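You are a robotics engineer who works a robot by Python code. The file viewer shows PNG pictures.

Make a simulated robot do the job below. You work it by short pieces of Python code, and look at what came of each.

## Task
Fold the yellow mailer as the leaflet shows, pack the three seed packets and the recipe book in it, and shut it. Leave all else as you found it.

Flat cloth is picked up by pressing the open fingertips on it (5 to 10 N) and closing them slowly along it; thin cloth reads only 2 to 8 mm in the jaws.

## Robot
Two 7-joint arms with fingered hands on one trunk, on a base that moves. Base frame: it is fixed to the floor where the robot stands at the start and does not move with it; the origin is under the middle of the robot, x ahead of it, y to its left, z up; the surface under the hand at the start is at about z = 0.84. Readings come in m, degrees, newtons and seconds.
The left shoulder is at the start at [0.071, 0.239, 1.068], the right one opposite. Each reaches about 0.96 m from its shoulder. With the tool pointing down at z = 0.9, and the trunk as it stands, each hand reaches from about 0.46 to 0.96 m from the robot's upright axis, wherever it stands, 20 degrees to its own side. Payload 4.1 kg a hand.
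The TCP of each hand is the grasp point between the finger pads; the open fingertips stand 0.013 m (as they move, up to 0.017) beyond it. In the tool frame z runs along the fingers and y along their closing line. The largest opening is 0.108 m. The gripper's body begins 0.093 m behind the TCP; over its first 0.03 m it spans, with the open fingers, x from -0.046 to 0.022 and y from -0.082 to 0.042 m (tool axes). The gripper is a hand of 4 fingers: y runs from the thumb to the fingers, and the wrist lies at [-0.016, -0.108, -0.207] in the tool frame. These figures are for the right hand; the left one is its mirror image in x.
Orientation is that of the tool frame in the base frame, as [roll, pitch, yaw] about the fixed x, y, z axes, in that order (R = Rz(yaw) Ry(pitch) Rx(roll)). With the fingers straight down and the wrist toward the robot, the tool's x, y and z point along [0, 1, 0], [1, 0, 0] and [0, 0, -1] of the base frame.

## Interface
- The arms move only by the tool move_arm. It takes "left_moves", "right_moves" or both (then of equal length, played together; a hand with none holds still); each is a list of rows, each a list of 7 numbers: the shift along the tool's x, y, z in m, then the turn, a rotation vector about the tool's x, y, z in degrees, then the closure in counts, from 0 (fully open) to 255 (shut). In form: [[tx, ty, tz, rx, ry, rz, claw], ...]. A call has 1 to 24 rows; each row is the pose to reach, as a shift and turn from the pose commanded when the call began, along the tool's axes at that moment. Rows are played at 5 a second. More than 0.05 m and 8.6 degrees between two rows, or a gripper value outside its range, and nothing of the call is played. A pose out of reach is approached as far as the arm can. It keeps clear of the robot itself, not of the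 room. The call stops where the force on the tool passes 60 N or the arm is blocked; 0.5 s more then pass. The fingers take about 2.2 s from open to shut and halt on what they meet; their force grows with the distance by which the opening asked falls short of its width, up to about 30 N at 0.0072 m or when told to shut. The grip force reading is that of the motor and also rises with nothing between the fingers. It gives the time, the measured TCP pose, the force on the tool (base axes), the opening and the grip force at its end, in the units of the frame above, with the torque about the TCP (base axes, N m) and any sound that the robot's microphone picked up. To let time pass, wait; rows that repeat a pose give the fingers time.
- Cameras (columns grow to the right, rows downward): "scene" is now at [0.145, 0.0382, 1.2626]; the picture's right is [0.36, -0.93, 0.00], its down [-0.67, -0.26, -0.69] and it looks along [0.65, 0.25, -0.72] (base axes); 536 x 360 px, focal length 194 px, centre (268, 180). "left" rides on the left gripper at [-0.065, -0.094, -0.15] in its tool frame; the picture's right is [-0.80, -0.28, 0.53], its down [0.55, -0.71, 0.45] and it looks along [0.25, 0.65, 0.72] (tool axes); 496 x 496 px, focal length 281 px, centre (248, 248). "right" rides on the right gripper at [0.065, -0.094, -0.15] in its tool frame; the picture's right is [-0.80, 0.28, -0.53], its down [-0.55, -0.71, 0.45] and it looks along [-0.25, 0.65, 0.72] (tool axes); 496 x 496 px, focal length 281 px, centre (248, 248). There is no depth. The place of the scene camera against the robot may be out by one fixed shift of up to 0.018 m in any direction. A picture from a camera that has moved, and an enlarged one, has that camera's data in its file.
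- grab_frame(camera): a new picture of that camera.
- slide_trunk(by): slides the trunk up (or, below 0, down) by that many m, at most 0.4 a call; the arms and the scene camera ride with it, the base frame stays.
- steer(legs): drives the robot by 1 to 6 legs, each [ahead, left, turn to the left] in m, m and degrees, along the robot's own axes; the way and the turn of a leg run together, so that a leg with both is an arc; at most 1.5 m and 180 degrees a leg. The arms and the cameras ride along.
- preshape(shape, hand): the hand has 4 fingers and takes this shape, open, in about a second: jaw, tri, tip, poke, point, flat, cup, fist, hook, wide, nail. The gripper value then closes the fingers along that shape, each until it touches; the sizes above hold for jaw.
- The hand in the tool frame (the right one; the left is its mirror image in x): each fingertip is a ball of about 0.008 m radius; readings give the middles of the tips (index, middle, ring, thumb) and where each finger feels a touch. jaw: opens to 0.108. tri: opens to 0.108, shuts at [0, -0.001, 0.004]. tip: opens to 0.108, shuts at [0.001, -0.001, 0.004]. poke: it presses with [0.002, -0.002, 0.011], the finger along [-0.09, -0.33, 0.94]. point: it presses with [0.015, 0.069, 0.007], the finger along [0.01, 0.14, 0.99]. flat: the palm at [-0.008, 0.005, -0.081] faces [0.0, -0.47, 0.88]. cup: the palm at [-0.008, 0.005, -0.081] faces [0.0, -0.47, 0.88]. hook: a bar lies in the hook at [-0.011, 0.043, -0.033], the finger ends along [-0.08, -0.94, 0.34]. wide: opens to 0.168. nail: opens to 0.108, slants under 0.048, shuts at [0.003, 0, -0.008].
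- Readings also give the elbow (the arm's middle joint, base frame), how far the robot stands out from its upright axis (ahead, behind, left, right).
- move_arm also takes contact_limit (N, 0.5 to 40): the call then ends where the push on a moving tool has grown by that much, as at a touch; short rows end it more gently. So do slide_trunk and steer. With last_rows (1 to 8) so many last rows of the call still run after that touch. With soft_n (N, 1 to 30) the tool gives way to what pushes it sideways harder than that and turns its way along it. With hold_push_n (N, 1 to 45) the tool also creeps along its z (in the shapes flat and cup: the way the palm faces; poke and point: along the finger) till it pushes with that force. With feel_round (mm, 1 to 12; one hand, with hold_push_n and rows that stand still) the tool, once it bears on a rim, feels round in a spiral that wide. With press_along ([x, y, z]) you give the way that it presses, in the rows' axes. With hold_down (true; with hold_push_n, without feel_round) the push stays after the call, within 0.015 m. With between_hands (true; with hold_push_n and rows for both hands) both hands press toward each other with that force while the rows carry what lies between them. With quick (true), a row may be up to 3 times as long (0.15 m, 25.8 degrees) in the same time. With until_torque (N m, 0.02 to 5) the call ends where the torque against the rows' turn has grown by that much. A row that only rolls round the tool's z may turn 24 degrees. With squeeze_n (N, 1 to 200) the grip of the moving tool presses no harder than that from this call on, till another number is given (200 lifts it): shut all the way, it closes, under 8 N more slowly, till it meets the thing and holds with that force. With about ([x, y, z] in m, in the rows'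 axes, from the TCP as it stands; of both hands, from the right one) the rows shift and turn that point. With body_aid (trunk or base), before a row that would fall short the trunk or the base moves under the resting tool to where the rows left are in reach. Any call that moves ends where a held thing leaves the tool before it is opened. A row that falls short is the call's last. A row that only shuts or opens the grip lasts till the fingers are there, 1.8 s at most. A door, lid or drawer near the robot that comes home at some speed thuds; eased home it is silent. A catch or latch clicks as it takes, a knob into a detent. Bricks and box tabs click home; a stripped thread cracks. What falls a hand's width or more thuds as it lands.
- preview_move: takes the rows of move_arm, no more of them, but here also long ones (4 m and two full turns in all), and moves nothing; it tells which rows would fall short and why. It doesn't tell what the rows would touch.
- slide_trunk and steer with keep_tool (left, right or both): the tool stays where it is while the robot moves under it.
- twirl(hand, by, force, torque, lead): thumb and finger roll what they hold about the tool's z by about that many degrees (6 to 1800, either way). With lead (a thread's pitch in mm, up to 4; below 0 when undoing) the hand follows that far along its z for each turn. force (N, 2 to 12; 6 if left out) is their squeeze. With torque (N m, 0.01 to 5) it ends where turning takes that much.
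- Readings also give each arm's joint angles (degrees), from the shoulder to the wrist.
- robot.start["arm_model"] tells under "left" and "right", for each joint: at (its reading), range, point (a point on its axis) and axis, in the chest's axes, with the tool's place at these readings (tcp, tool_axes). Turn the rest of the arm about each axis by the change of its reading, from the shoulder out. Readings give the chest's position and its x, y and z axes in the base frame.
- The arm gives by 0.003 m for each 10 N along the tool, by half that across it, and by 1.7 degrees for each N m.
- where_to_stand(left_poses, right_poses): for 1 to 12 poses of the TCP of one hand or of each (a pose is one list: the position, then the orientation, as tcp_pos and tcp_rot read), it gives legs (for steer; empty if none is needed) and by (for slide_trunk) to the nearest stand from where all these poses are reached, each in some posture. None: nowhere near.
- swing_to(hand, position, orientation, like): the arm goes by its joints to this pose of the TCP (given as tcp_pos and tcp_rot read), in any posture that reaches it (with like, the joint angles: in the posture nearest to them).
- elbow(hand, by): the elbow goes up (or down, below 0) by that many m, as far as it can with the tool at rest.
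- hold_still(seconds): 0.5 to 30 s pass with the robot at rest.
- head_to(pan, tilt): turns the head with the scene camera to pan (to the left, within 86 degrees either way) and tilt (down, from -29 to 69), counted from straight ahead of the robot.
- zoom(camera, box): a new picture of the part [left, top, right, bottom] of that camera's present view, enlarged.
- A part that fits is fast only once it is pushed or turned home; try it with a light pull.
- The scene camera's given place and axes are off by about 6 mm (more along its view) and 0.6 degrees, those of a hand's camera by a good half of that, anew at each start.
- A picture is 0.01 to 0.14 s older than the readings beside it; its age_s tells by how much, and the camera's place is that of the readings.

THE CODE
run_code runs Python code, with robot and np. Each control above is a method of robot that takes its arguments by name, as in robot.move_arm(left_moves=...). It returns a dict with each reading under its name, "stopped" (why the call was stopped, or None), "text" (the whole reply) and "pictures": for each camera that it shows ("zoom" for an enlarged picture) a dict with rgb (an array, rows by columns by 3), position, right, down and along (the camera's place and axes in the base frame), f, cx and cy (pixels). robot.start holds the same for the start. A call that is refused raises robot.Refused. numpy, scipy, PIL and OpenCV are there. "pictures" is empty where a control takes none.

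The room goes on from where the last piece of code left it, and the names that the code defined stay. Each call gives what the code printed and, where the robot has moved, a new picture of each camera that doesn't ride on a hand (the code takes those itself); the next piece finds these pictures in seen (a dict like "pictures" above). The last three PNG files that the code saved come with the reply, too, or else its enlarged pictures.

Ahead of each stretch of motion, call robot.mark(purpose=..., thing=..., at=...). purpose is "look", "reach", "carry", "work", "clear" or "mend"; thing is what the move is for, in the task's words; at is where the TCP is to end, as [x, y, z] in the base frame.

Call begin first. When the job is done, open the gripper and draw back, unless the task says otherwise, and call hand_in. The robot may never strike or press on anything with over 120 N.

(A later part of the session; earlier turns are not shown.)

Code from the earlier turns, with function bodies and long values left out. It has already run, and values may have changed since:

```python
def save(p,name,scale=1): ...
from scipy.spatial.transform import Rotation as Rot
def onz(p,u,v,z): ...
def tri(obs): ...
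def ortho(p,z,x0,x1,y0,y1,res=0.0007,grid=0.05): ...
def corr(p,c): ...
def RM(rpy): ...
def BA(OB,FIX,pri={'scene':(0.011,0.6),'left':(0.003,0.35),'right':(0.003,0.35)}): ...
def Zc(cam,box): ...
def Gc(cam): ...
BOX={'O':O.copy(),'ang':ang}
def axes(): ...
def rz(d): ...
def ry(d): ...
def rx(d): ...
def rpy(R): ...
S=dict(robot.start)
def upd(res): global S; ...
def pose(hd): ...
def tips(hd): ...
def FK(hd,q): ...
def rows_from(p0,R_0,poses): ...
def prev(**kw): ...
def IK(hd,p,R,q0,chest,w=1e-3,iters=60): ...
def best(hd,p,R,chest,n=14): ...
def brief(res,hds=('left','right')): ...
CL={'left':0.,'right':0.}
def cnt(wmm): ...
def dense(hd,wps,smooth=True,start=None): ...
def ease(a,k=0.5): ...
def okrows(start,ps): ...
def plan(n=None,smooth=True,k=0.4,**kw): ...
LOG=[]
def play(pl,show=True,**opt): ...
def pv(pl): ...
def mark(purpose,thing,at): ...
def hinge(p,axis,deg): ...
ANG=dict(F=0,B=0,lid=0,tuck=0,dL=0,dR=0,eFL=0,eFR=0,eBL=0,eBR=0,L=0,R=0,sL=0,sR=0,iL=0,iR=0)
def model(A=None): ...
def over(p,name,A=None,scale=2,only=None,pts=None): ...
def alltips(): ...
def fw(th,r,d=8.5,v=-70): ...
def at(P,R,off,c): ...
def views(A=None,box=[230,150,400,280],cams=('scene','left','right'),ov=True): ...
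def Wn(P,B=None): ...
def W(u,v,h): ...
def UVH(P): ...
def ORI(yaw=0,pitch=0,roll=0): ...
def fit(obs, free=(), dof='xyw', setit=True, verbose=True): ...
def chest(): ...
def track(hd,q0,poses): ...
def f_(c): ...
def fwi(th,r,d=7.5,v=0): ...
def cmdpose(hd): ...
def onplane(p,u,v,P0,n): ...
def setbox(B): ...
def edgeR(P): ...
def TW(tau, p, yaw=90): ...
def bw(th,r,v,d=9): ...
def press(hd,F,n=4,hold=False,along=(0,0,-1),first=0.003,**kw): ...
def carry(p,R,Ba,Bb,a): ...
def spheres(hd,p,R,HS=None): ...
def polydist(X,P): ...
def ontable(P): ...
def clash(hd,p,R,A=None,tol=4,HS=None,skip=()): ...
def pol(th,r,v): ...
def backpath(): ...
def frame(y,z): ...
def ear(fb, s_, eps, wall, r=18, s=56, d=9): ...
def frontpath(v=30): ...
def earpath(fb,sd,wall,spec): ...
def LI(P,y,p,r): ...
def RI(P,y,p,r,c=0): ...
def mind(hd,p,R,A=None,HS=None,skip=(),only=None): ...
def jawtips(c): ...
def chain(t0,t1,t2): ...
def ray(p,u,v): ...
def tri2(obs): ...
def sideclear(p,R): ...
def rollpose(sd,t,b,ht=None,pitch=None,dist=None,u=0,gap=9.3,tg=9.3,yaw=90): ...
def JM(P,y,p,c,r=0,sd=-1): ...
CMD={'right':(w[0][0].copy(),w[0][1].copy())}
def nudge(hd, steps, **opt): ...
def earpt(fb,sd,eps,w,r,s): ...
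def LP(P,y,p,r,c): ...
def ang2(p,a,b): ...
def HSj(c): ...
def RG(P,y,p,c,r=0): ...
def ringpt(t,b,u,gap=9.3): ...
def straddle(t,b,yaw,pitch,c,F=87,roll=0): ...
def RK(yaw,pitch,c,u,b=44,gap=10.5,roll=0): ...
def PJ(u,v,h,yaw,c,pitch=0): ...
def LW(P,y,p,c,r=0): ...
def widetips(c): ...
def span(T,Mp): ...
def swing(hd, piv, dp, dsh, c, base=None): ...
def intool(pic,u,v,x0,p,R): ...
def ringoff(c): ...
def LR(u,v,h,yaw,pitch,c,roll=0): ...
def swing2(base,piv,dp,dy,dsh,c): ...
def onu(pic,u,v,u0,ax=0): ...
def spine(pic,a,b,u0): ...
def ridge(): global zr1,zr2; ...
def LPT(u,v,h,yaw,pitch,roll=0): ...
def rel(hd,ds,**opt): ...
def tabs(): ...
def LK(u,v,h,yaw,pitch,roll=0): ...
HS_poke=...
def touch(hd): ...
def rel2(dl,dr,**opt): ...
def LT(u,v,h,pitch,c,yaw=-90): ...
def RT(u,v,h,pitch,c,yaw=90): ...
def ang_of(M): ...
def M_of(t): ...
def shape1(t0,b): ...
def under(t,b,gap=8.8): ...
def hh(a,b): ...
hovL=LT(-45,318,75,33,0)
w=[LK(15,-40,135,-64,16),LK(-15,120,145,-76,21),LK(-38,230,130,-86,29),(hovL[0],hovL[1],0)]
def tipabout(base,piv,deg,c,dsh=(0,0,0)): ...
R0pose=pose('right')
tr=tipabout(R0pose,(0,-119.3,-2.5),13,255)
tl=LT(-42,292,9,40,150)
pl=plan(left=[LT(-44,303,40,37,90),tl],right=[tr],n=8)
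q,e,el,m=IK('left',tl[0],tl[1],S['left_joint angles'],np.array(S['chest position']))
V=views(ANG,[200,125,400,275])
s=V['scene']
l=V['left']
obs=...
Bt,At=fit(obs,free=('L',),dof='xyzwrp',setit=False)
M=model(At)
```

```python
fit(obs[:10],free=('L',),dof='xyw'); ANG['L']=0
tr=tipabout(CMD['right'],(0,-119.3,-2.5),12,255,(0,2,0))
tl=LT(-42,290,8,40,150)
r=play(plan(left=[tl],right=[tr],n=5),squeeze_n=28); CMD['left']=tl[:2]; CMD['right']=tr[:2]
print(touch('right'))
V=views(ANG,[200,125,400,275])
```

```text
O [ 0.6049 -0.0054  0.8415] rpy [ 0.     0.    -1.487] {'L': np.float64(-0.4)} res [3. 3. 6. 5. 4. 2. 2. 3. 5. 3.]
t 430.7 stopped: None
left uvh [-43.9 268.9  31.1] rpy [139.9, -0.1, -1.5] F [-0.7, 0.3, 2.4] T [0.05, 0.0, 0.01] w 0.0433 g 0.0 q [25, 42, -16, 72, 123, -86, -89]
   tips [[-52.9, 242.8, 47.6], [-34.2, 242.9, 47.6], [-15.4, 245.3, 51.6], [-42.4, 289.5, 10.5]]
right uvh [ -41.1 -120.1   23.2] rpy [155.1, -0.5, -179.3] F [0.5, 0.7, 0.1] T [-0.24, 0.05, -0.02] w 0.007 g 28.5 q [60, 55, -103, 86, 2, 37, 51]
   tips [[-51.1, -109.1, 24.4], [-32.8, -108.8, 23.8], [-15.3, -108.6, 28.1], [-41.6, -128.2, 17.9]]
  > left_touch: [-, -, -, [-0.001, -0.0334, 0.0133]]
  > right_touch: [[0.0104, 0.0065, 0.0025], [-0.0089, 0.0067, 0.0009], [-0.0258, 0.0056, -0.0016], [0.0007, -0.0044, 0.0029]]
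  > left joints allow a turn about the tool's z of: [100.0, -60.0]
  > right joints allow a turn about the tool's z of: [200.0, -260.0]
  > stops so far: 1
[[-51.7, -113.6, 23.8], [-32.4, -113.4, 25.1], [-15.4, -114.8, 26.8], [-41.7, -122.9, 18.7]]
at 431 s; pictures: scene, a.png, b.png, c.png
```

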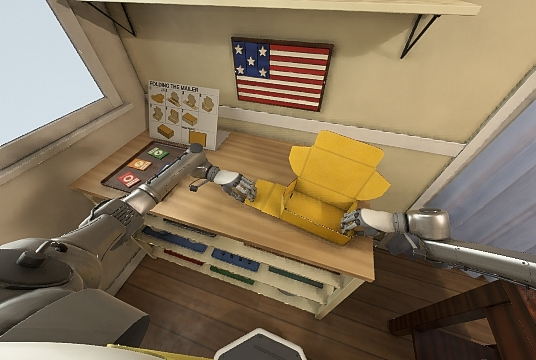

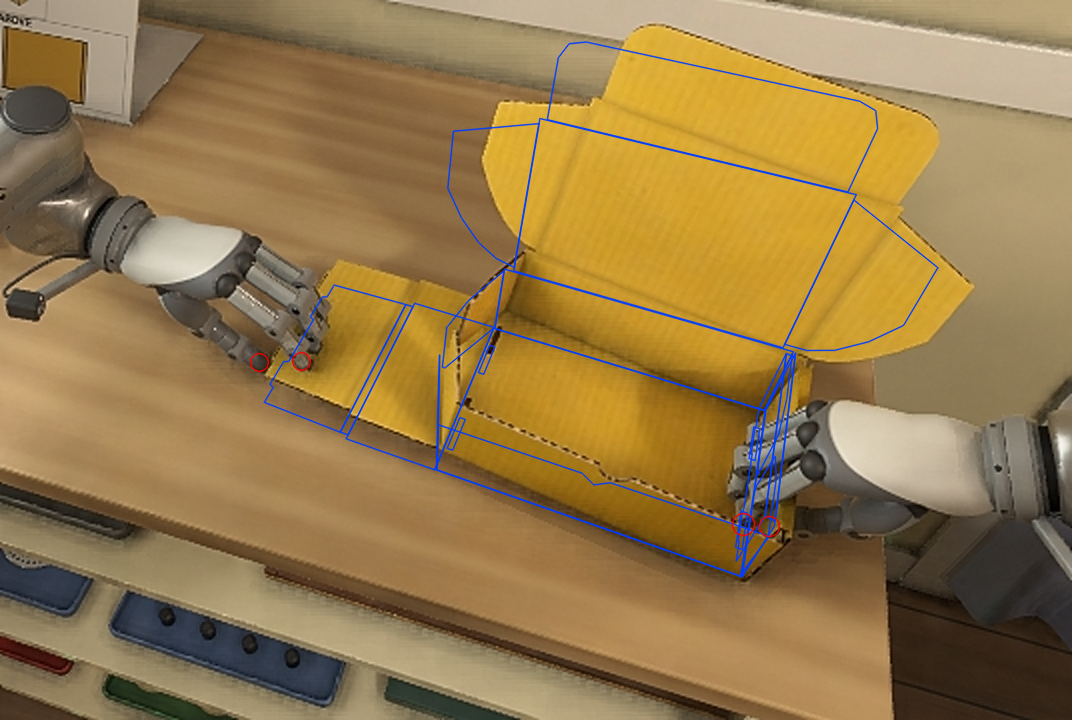

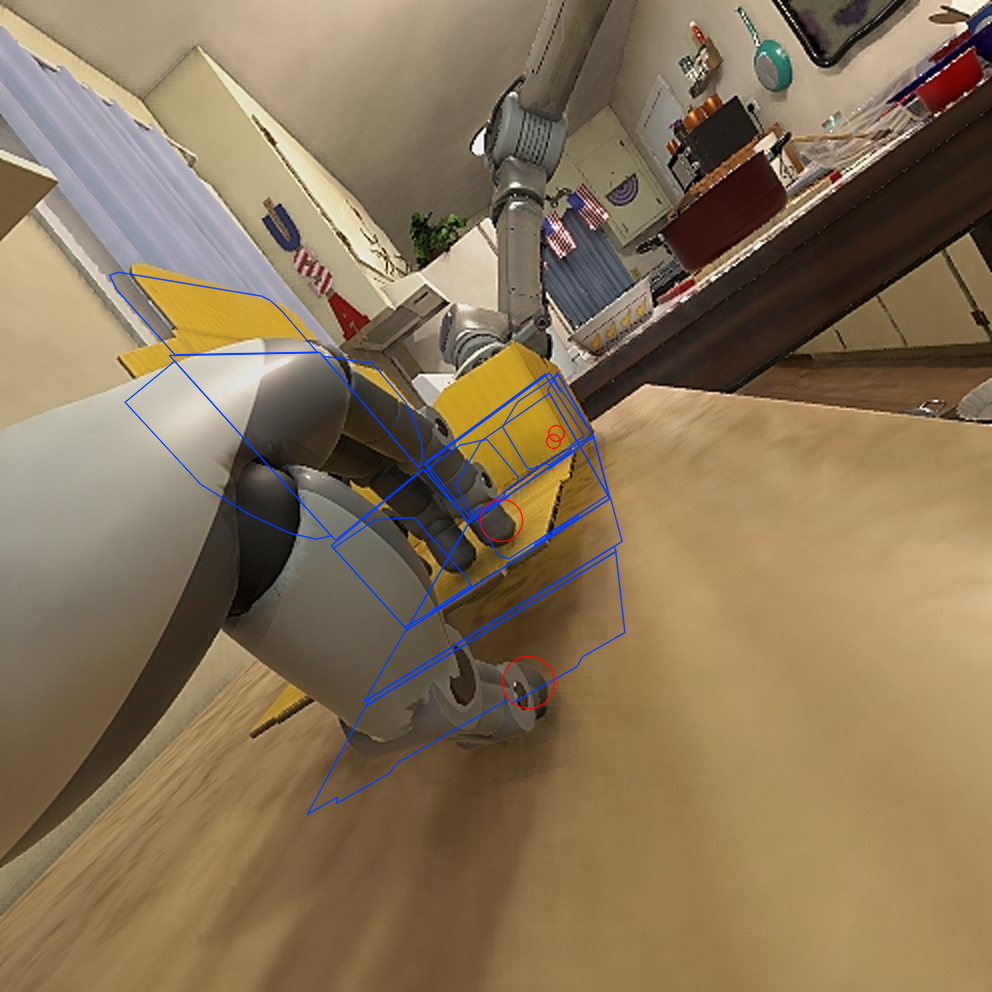

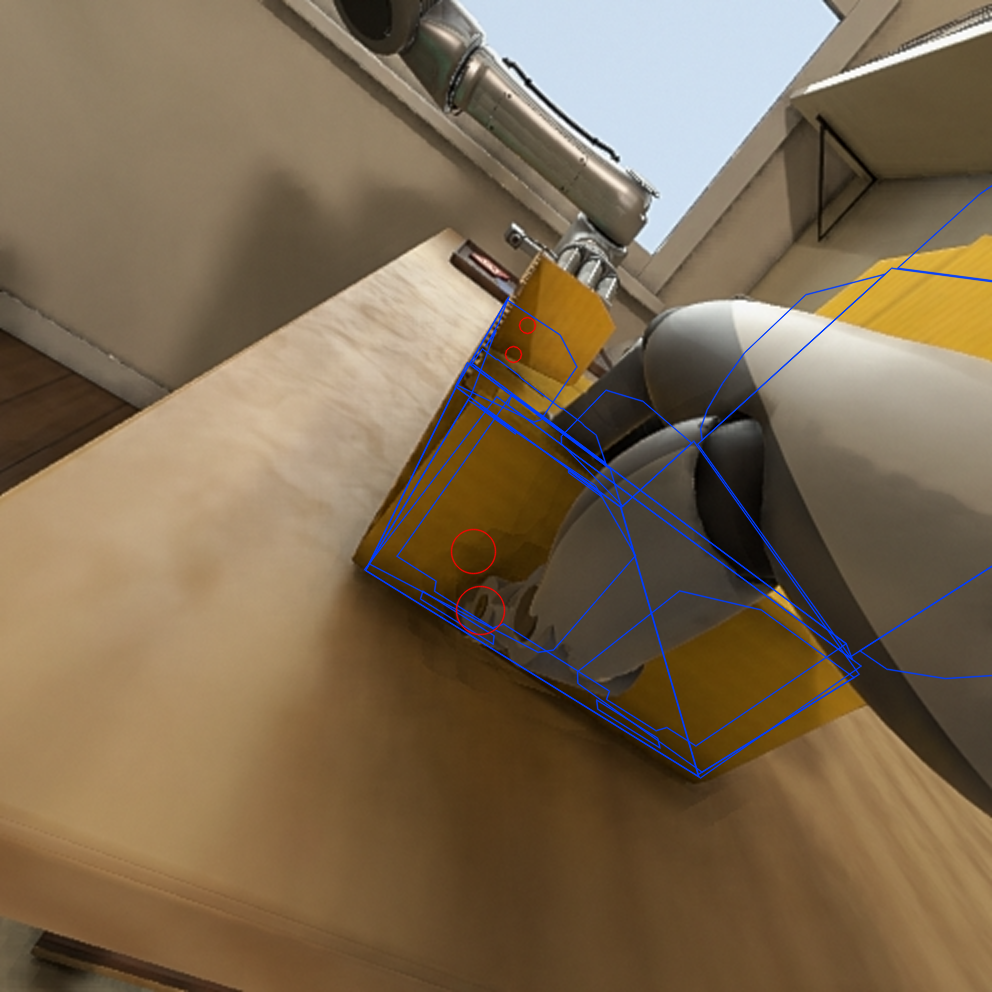

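```python
s=V['scene']; l=V['left']
for a,b in (((267,376),(548,535)),((338,260),(251,737))): print(np.round(UVH(tri2([(s,*a),(l,*b)])),1))
obs=[(s,267,376,'iL',1),(s,338,260,'iL',10),(s,499,102,'dL',5),(s,903,209,'lid',1),(s,973,287,'dR',5),(s,746,581,'base',0),(s,633,481,'F',2),(s,597,464,'F',4),(s,462,403,'F',5),(s,438,447,'base',3),(l,251,737,'iL',10),(l,548,535,'iL',1)]
Bt,At=fit(obs,free=('L',),dof='xyzwr',setit=False)
M=model(At)
for n,i in (('iL',1),('iL',3),('iL',4),('iL',10),('base',3),('base',2),('base',0),('base',1)): print(n,i,np.round(UVH(Wn(M[n][i],Bt)),1))
```

```text
[-69.8 265.9  38.8]
[ 72.  266.7  36.3]
O [ 0.6065 -0.0083  0.8549] rpy [ 7.575   0.     -1.4735] {'L': np.float64(-4.1)} res [2. 3. 3. 2. 3. 4. 3. 7. 4. 5. 5. 5.]
iL 1 [-69.9 267.2  38.3]
iL 3 [-51.4 271.2  38.5]
iL 4 [-25.4 271.2  38.5]
iL 10 [ 73.4 267.3  38.3]
base 3 [-76.3 114.   29. ]
base 2 [ 79.7 114.   29. ]
base 0 [ -76.3 -119.9   -2.1]
base 1 [  79.7 -119.9   -2.1]
at 431 s; pictures: none, as the robot has not moved
```

```python
tl=LT(-40,260,14,40,150)
mark('reach','left side wall of the mailer',tl[0])
r=play(plan(left=[LT(-41,282,13,40,150),tl],n=3),contact_limit=5); CMD['left']=tl[:2]
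if not r['stopped']:
    t1=tipabout(CMD['right'],(0,-119.3,-2.5),-12,255,(0,-1,0))
    mark('clear','right side wall of the mailer',t1[0])
    r=play(plan(right=[t1],n=4),show=False)
    p,R=t1[:2]; up=lambda d,c:(p+BOX['R']@np.array(d)/1000,R,c)
    hovR=RT(-2.5,-25,100,17,0)
    r=play({'right':[up((0,0,0),215),up((0,0,3),180),up((0,0,18),150)]},show=False)
    r=play(plan(right=[up((0,2,55),110),up((6,14,92),70),hovR],n=7)); CMD['right']=hovR[:2]
print(LOG[-3][-120:],LOG[-2][-120:])
V=views(ANG,[200,125,400,275],ov=False)
```

```text
t 432.5 stopped: None
left uvh [-43.1 237.3  33.8] rpy [139.9, -0.1, -1.5] F [-0.6, 0.7, 0.4] T [-0.01, -0.01, 0.04] w 0.0439 g 0.1 q [24, 41, -16, 77, 122, -82, -86]
   tips [[-52.1, 211.2, 50.3], [-33.4, 211.3, 50.3], [-14.6, 213.7, 54.3], [-39.7, 258.4, 11.9]]
  > right_touch: [[0.0108, 0.0061, 0.0033], [-0.0101, 0.0053, 0.0021], [-0.0268, 0.0061, -0.0014], [0.0009, -0.0041, 0.0031]]
  > left joints allow a turn about the tool's z of: [110.0, -60.0]
  > stops so far: 1
t 437.6 stopped: None
right uvh [-10.1  33.7 119.5] rpy [163.3, 0.3, 178.5] F [0.0, 0.2, 0.0] T [0.02, 0.0, -0.02] w 0.0992 g 0.0 q [81, 44, -110, 91, -1, 19, 74]
   tips [[-19.4, 90.4, 131.1], [-1.4, 88.3, 131.4], [18.0, 87.3, 135.0], [-1.5, -18.3, 100.0]]
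  > left_touch: [-, -, -, [0.0033, -0.0299, -0.0206]]
  > right joints allow a turn about the tool's z of: [170.0, -360.0]
  > stops so far: 1
s: [[1.0, -0.0001, -0.0042], [0.0001, 1.0, -0.0005], [0.0042, 0.0005, 1.0]]
head pan, tilt: [21.2, 45.8]
stops so far: 1 est axes: [[1.0, 0.0, -0.0042], [0.0, 1.0, -0.0004], [0.0042, 0.0004, 1.0]]
head pan, tilt: [21.2, 45.8]
stops so far: 1
at 438 s; pictures: scene, a.png, b.png, c.png
```

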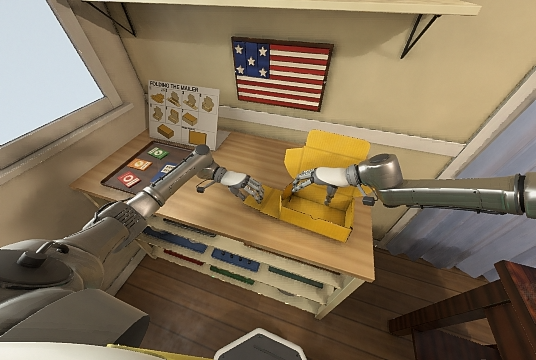

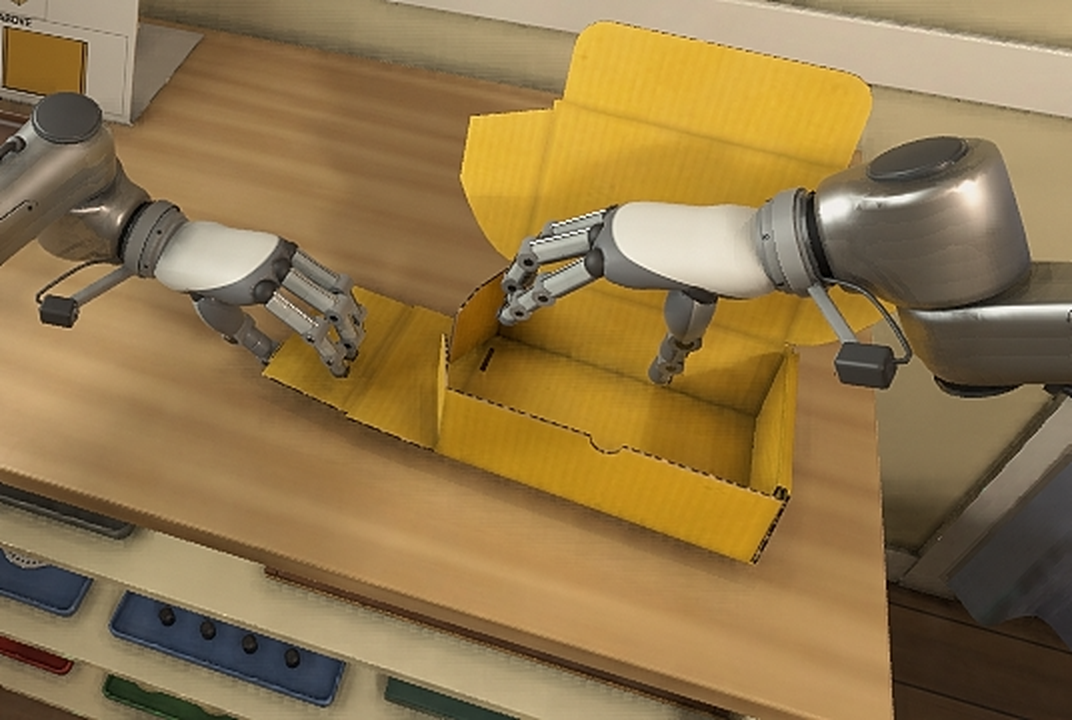

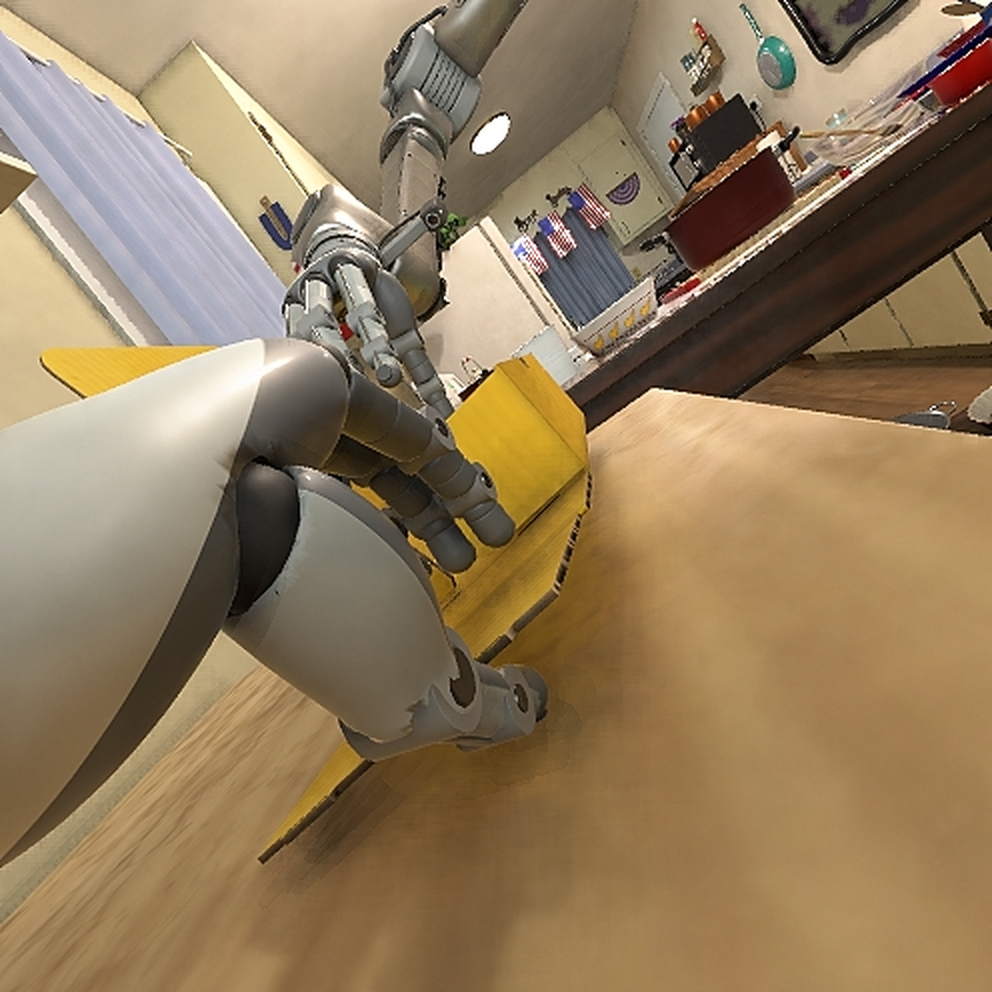

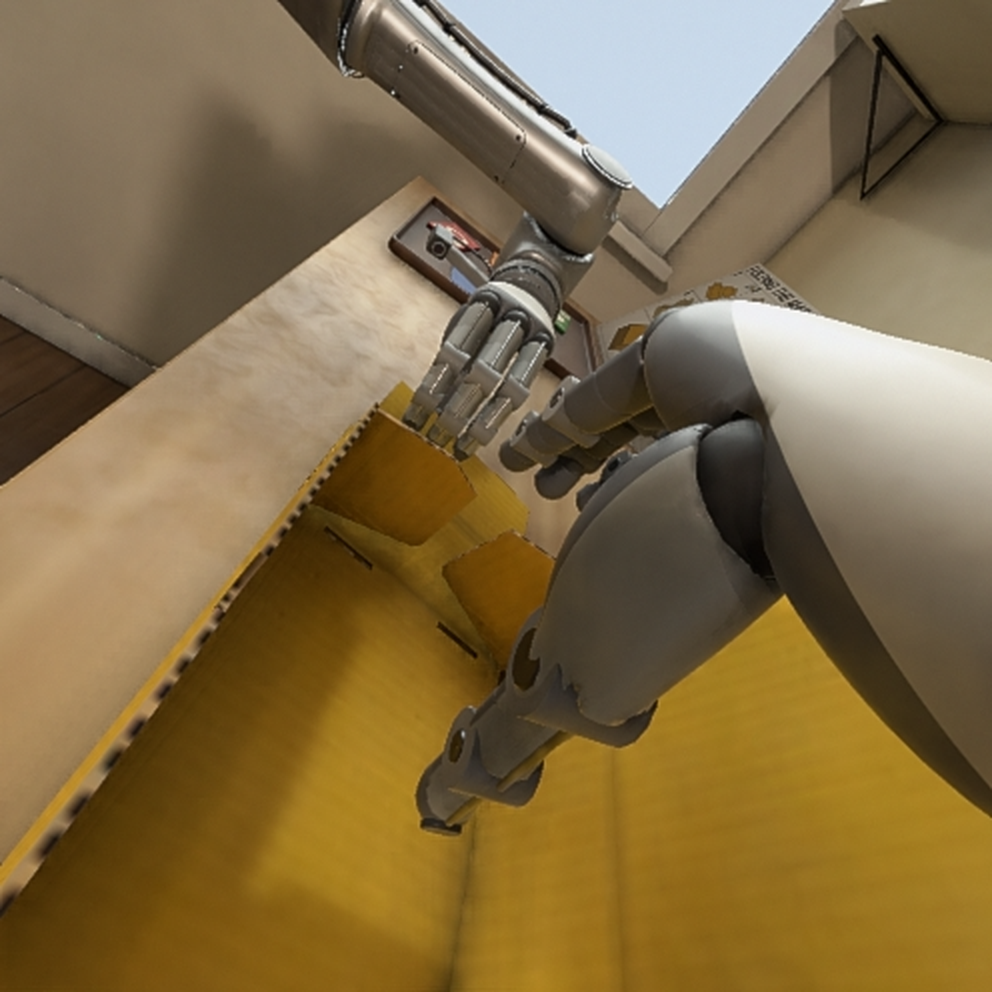

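```python
s=V['scene']; l=V['left']; rr=V['right']
obs=[(s,263,373,'iL',1),(s,358,286,'iL',10),(s,471,117,'dL',5),(s,555,101,'lid',2),(s,756,563,'base',0),(s,627,446,'F',2),(s,590,434,'F',4),(s,449,389,'F',5),(s,437,452,'base',3),(s,784,500,'F',1),(s,497,333,'base',2),(s,345,414,'L',1),(l,262,860,'iL',10),(l,556,594,'iL',1)]
Bt,At=fit(obs,free=('L','sL','F','B'),dof='xyzwrp',setit=False)
M=model(At)
for n,i in (('iL',1),('iL',10),('base',3),('base',2),('base',0),('base',1)): print(n,i,np.round(UVH(Wn(M[n][i],Bt)),1))
Bo=dict(BOX); BOX.update(Bt); A2=dict(ANG); A2.update(At)
over(s,'a.png',A2,pts=alltips()); over(rr,'c.png',A2,pts=alltips()); BOX.update(Bo)
```

```text
O [ 0.5982 -0.0086  0.8581] rpy [-1.1434 11.0256 -3.1321] {'L': np.float64(4.7), 'sL': np.float64(1.6), 'F': np.float64(86.8), 'B': np.float64(87.0)} res [ 3. 20.  1.  1.  3.  4.  4.  3.  0.  3.  2.  3.  1.  0.]
iL 1 [-67.2 269.4  39.3]
iL 10 [ 73.4 265.4  11.9]
base 3 [-80.1 116.7  29.2]
base 2 [ 72.9 112.3  -0.6]
base 0 [ -86.  -119.2   33.8]
base 1 [  67.  -123.6    4. ]
at 438 s; pictures: a.png, c.png
```

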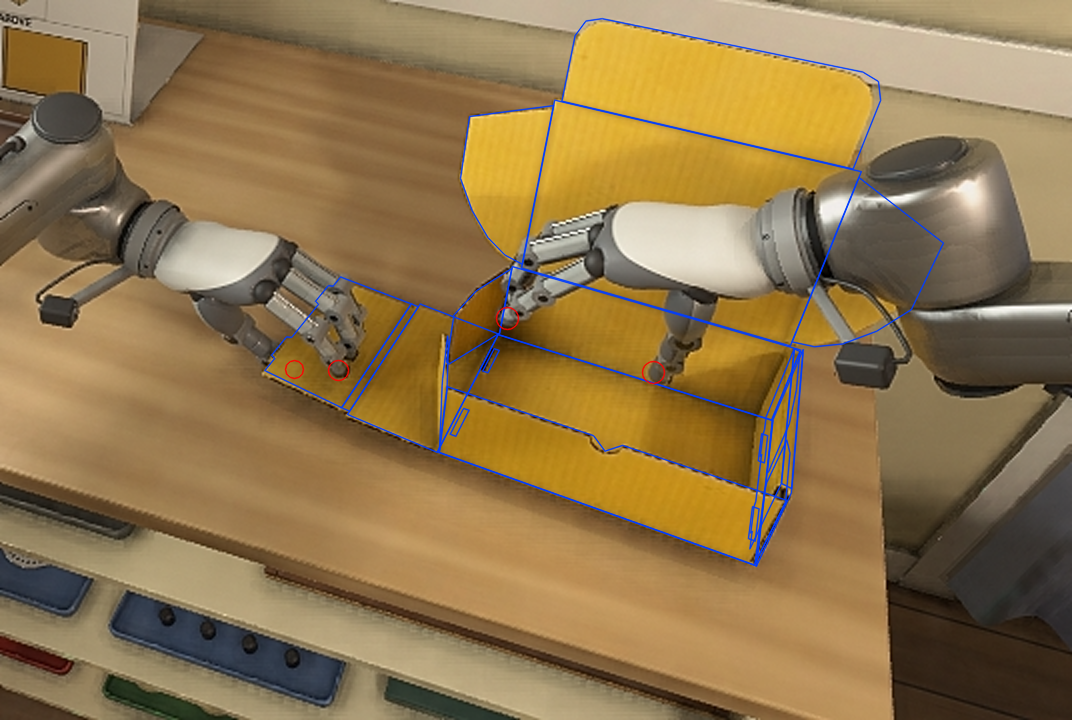

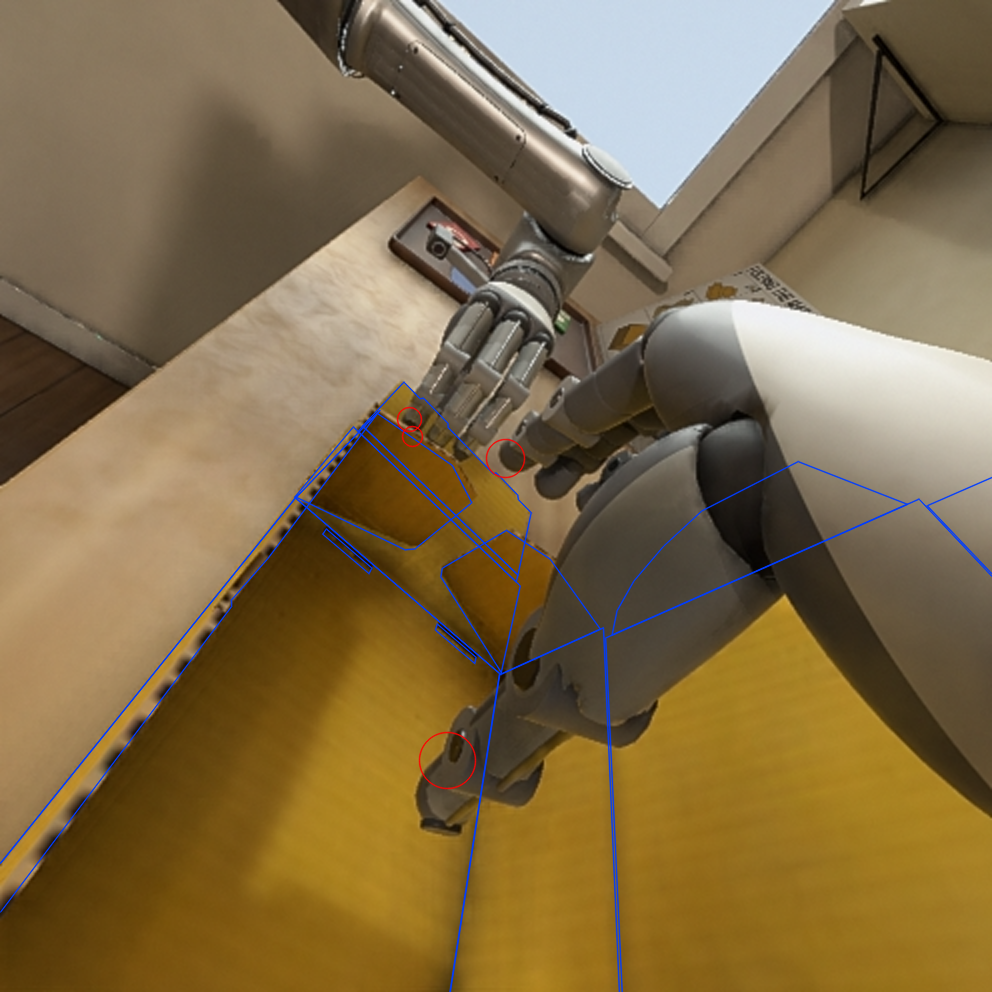

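```python
Onew=W(-8,-3.7,0); BOX['O']=np.array([Onew[0],Onew[1],0.8415]); BOX['R']=rz(-2.9); BOX['ang']=np.radians(-2.9)
brief(S,('left',))
p,R=pose('left'); u0=UVH(p)[0]
tg=(W(u0,250,33),ORI(-90,46,0),240)
pl=plan(left=[tg],n=6,k=0); pl['left']+= [(tg[0],tg[1],255)]*4
mark('reach','left side wall of the mailer',tg[0])
r=play(pl,squeeze_n=8); CMD['left']=tg[:2]; print(touch('left'))
V=views(ANG,[200,125,400,275],ov=False)
```

```text
t 437.6 stopped: None
left uvh [-40.7 240.2  33.8] rpy [139.9, -0.1, -1.6] F [-0.1, 0.1, -1.0] T [0.02, -0.01, 0.0] w 0.0443 g 0.2 q [24, 41, -16, 77, 122, -82, -86]
   tips [[-49.1, 213.9, 50.3], [-30.4, 214.5, 50.3], [-11.7, 217.2, 54.3], [-37.8, 261.3, 11.9]]
  > left_touch: [-, -, -, [0.0033, -0.0299, -0.0206]]
  > right joints allow a turn about the tool's z of: [170.0, -360.0]
  > stops so far: 1
t 440.5 stopped: None
left uvh [-38.2 251.3  34.1] rpy [134.1, 0.4, -2.5] F [-0.2, -1.0, -0.5] T [-0.05, -0.01, -0.03] w 0.008 g 7.8 q [26, 40, -15, 68, 127, -88, -91]
   tips [[-45.9, 242.7, 37.7], [-28.0, 243.3, 38.3], [-9.4, 246.4, 39.5], [-39.5, 258.1, 25.1]]
  > left_mean force: [-0.09, -0.11, 0.09]
  > left_touch: [[-0.008, 0.0021, 0.006], [0.0106, 0.0017, 0.0064], [0.0273, 0.0003, 0.0023], [-0.001, -0.0075, -0.006]]
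  > right_mean force: [0.03, 0.09, -0.2]
  > left joints allow a turn about the tool's z of: [100.0, -70.0]
  > stops so far: 1
[[-46.2, 245.5, 31.5], [-27.6, 245.6, 30.8], [-10.9, 249.7, 32.5], [-39.3, 260.9, 32.9]]
at 441 s; pictures: scene, a.png, b.png, c.png
```

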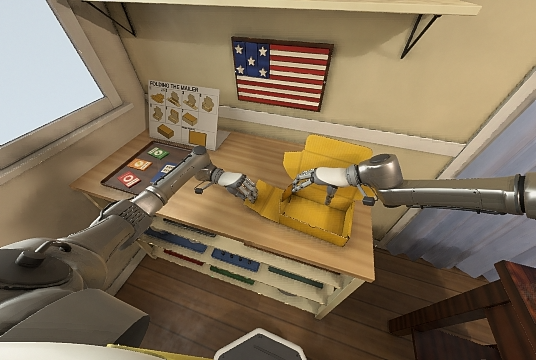

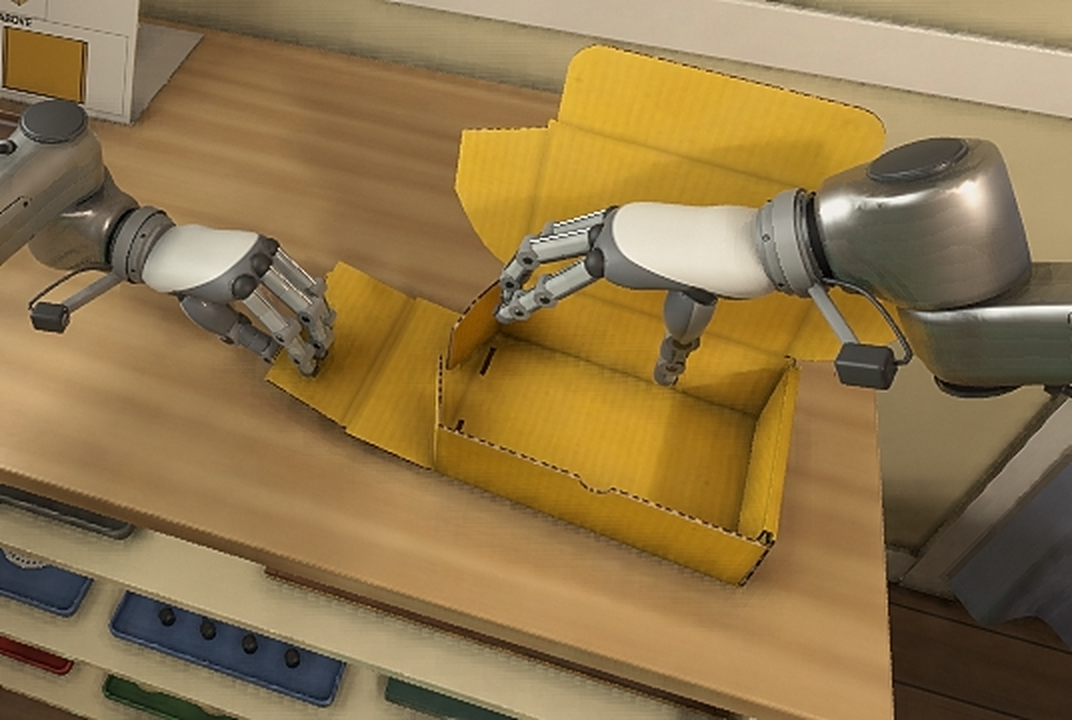

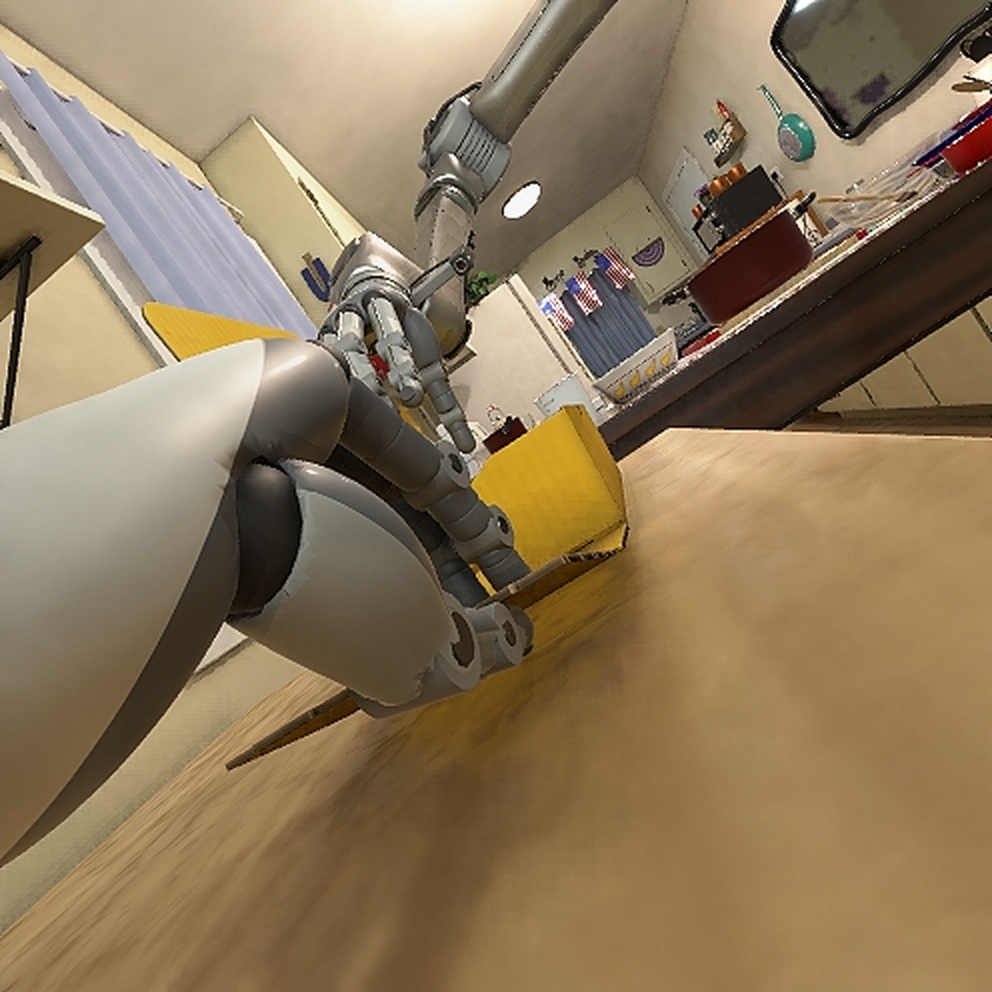

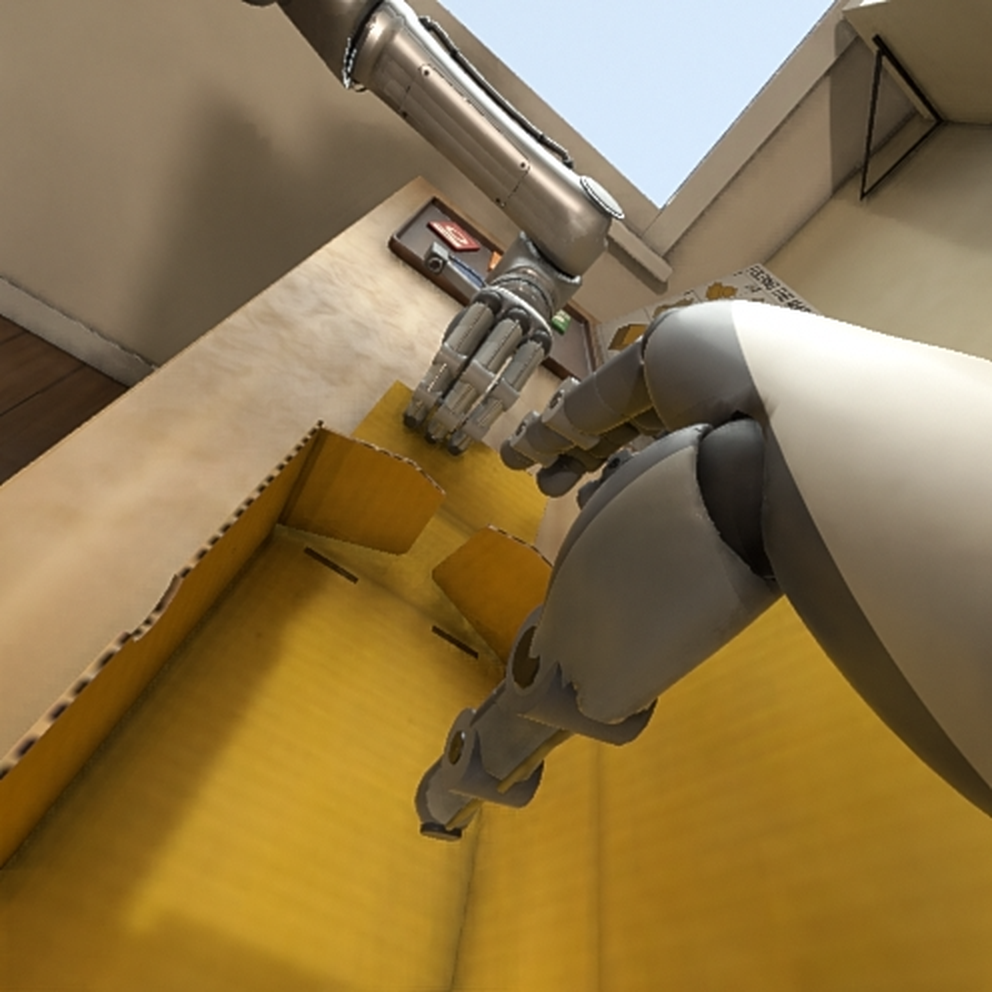

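```python
s=V['scene']; l=V['left']; rr=V['right']
obs=[(s,264,378,'iL',1),(s,340,261,'iL',10),(s,463,130,'dL',5),(s,550,120,'lid',2),(s,742,585,'base',0),(s,613,488,'F',2),(s,578,476,'F',4),(s,440,427,'F',5),(s,433,470,'base',3),(s,343,432,'L',1),(s,416,297,'L',2),(s,768,545,'F',1)]
ANG.update(L=0,sL=14,iL=14)
fit(obs,free=('L','sL','iL','F','B'),dof='xyw')
over(s,'a.png',ANG,pts=alltips()); over(rr,'c.png',ANG,pts=alltips())
M=model(); print(np.round(M['eFL']),np.round(M['eBL'])); brief(S)
```

```text
O [ 0.6001 -0.0066  0.8415] rpy [ 0.      0.     -2.7786] {'L': np.float64(8.3), 'sL': np.float64(8.8), 'iL': np.float64(0.0), 'F': np.float64(85.8), 'B': np.float64(84.7)} res [2. 1. 3. 4. 2. 4. 3. 2. 2. 4. 3. 1.]
[[-78. 116.   2.]
 [-13. 138.   7.]
 [-10. 140.  11.]
 [-14. 140.  59.]
 [-39. 132.  71.]
 [-83. 116.  70.]] [[ 78. 117.   2.]
 [ 15. 142.   8.]
 [ 12. 144.  12.]
 [ 17. 144.  61.]
 [ 41. 134.  72.]
 [ 85. 117.  71.]]
t 440.5 stopped: None
left uvh [-41.  249.   34.1] rpy [134.1, 0.4, -2.5] F [-0.2, -1.0, -0.5] T [-0.05, -0.01, -0.03] w 0.008 g 7.8 q [26, 40, -15, 68, 127, -88, -91]
   tips [[-48.6, 240.4, 37.7], [-30.7, 240.9, 38.3], [-12.1, 244.0, 39.5], [-42.2, 255.7, 25.1]]
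right uvh [ -6.   35.1 119.3] rpy [163.2, 0.4, 178.4] F [-0.5, -0.1, -0.1] T [0.01, 0.02, 0.0] w 0.1056 g 0.0 q [81, 44, -110, 91, -1, 19, 74]
   tips [[-16.3, 95.4, 133.0], [2.0, 96.2, 133.9], [20.2, 96.1, 137.0], [2.5, -22.9, 99.8]]
  > left_mean force: [-0.09, -0.11, 0.09]
  > left_touch: [[-0.008, 0.0021, 0.006], [0.0106, 0.0017, 0.0064], [0.0273, 0.0003, 0.0023], [-0.001, -0.0075, -0.006]]
  > right_mean force: [0.03, 0.09, -0.2]
  > left joints allow a turn about the tool's z of: [100.0, -70.0]
  > stops so far: 1
at 441 s; pictures: a.png, c.png
```

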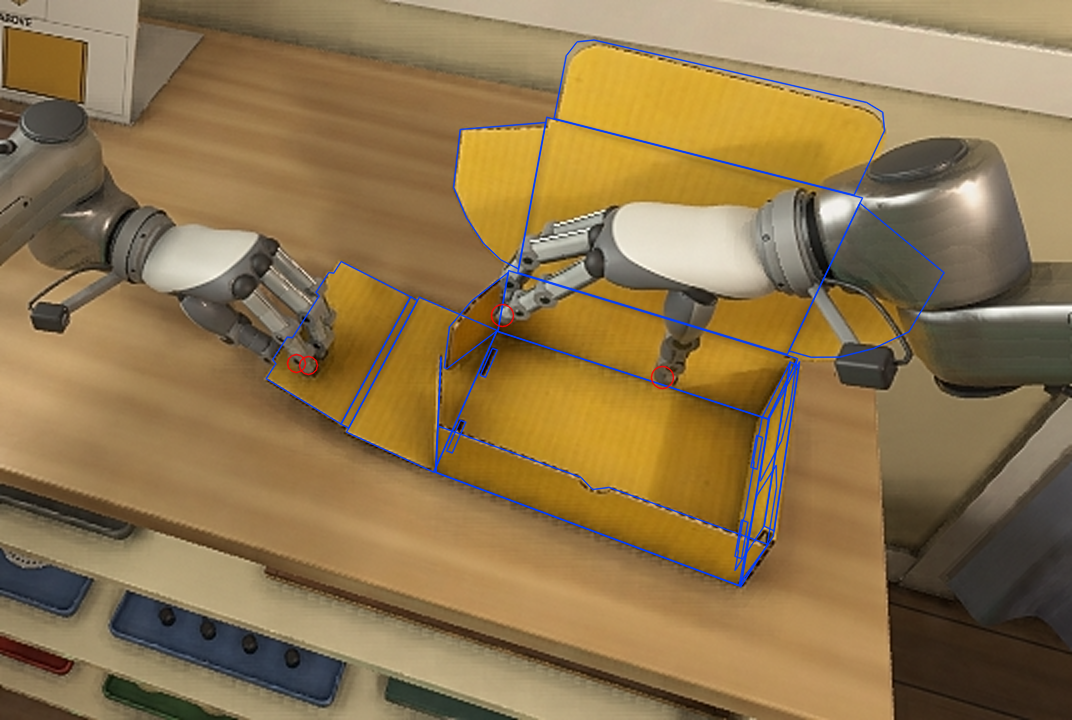

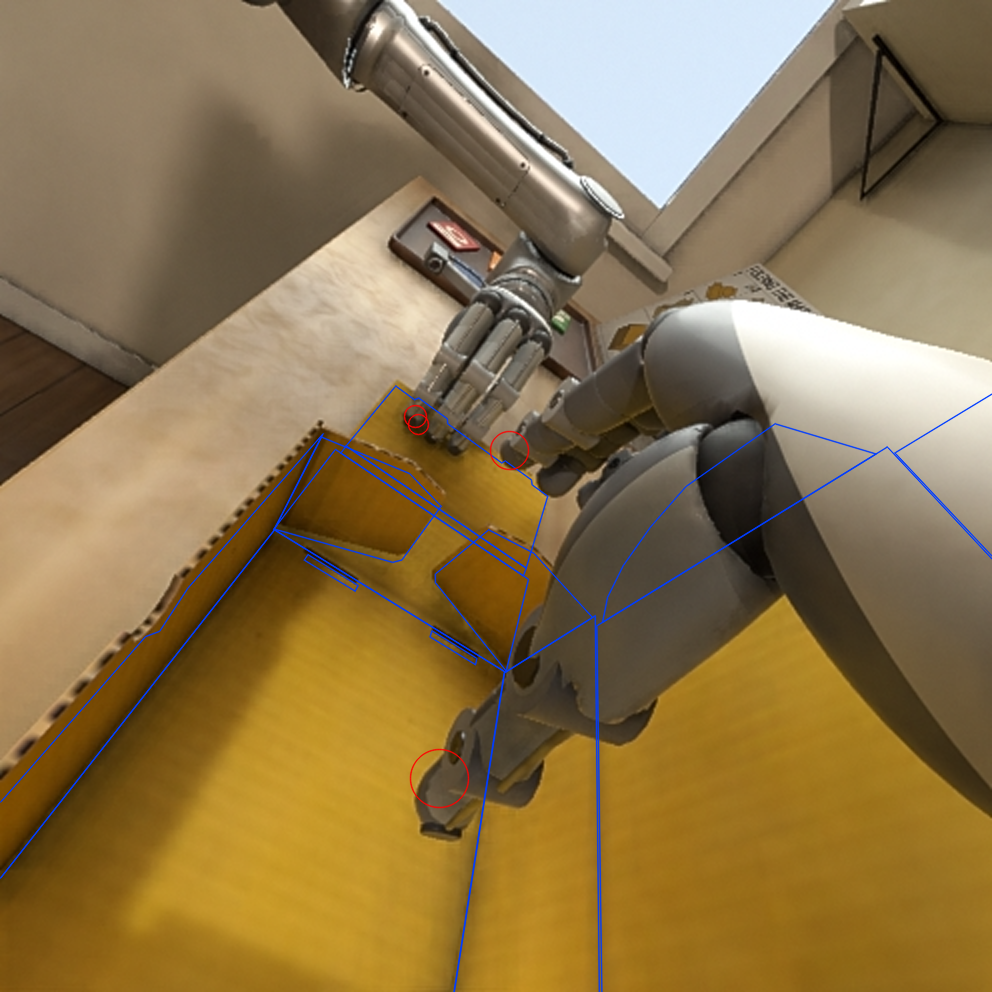

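```python
w=[RT(-1,30,88,19,0),RT(-1,54,52,20,0),RT(-1,55,26,20,0),RT(-1,44,16,20,0),RT(-1,15,15,20,0),RT(-1,-1,15,20,0)]
pl=plan(right=w,n=12); pv(pl)
mark('work','left ears of the mailer',w[-1][0])
r=play(pl); CMD['right']=w[-1][:2]
r=play(plan(right=[RT(-1,-1,2,20,0)],n=4),contact_limit=5)
print(touch('right'),touch('left'))
V=views(ANG,[200,125,400,275])
```

```text
rows 12
every row is in reach
right fingertips at the last pose, as now bent (base frame): [[0.588, 0.108, 0.897], [0.607, 0.107, 0.897], [0.625, 0.106, 0.9], [0.598, -0.009, 0.857]]
t 443.4 stopped: None
right uvh [-8.6 55.  38.4] rpy [160.1, -0.2, 177.7] F [0.1, 0.7, 0.8] T [0.01, 0.01, -0.02] w 0.105 g 0.1 q [69, 37, -104, 82, 0, 20, 66]
   tips [[-17.1, 113.7, 55.6], [0.2, 115.1, 56.2], [17.4, 114.1, 59.7], [-1.1, -1.9, 15.7]]
  > left_touch: [[-0.0096, 0.0019, 0.0068], [0.0099, 0.0005, 0.0054], [0.0276, 0.0002, 0.0029], [-0.0009, -0.0073, -0.0051]]
  > right_touch: [[0.0131, 0.0493, -0.009], -, -, -]
  > right joints allow a turn about the tool's z of: [180.0, -280.0]
  > stops so far: 1
t 444.7 stopped: stopped in row 4 (right hand): the force on the tool changed by as much as was asked; the commanded pose now lies on the row's line, as far along as the tool got
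right uvh [-7.5 55.8 32.7] rpy [160.4, -0.2, 177.2] F [0.5, 0.4, 1.5] T [-0.08, 0.0, 0.05] w 0.1043 g 0.0 q [69, 37, -104, 82, 0, 19, 66]
   tips [[-15.4, 114.6, 49.5], [1.9, 115.9, 50.1], [20.3, 114.7, 53.1], [-0.5, -1.4, 10.3]]
  > left_touch: [[-0.0078, 0.0008, 0.0066], [0.0098, 0.0013, 0.0058], [0.0282, -0.0016, 0.0017], [-0.0009, -0.0074, -0.0049]]
  > right_touch: [-, -, [-0.0313, 0.0582, -0.0172], [-0.0037, -0.0699, 0.0075]]
  > right joints allow a turn about the tool's z of: [190.0, -280.0]
  > stops so far: 1
  > stopped in row 4 (right hand): the force on the tool changed by as much as was asked; the commanded pose now lies on the row's line, as far along as the tool got
[None, None, [24.0, 104.8, 68.3], [-3.9, -7.6, 2.2]] [[-50.6, 243.4, 28.6], [-33.0, 243.7, 29.3], [-14.6, 248.8, 29.9], [-43.7, 257.4, 30.6]]
at 445 s; pictures: scene, a.png, b.png, c.png
```

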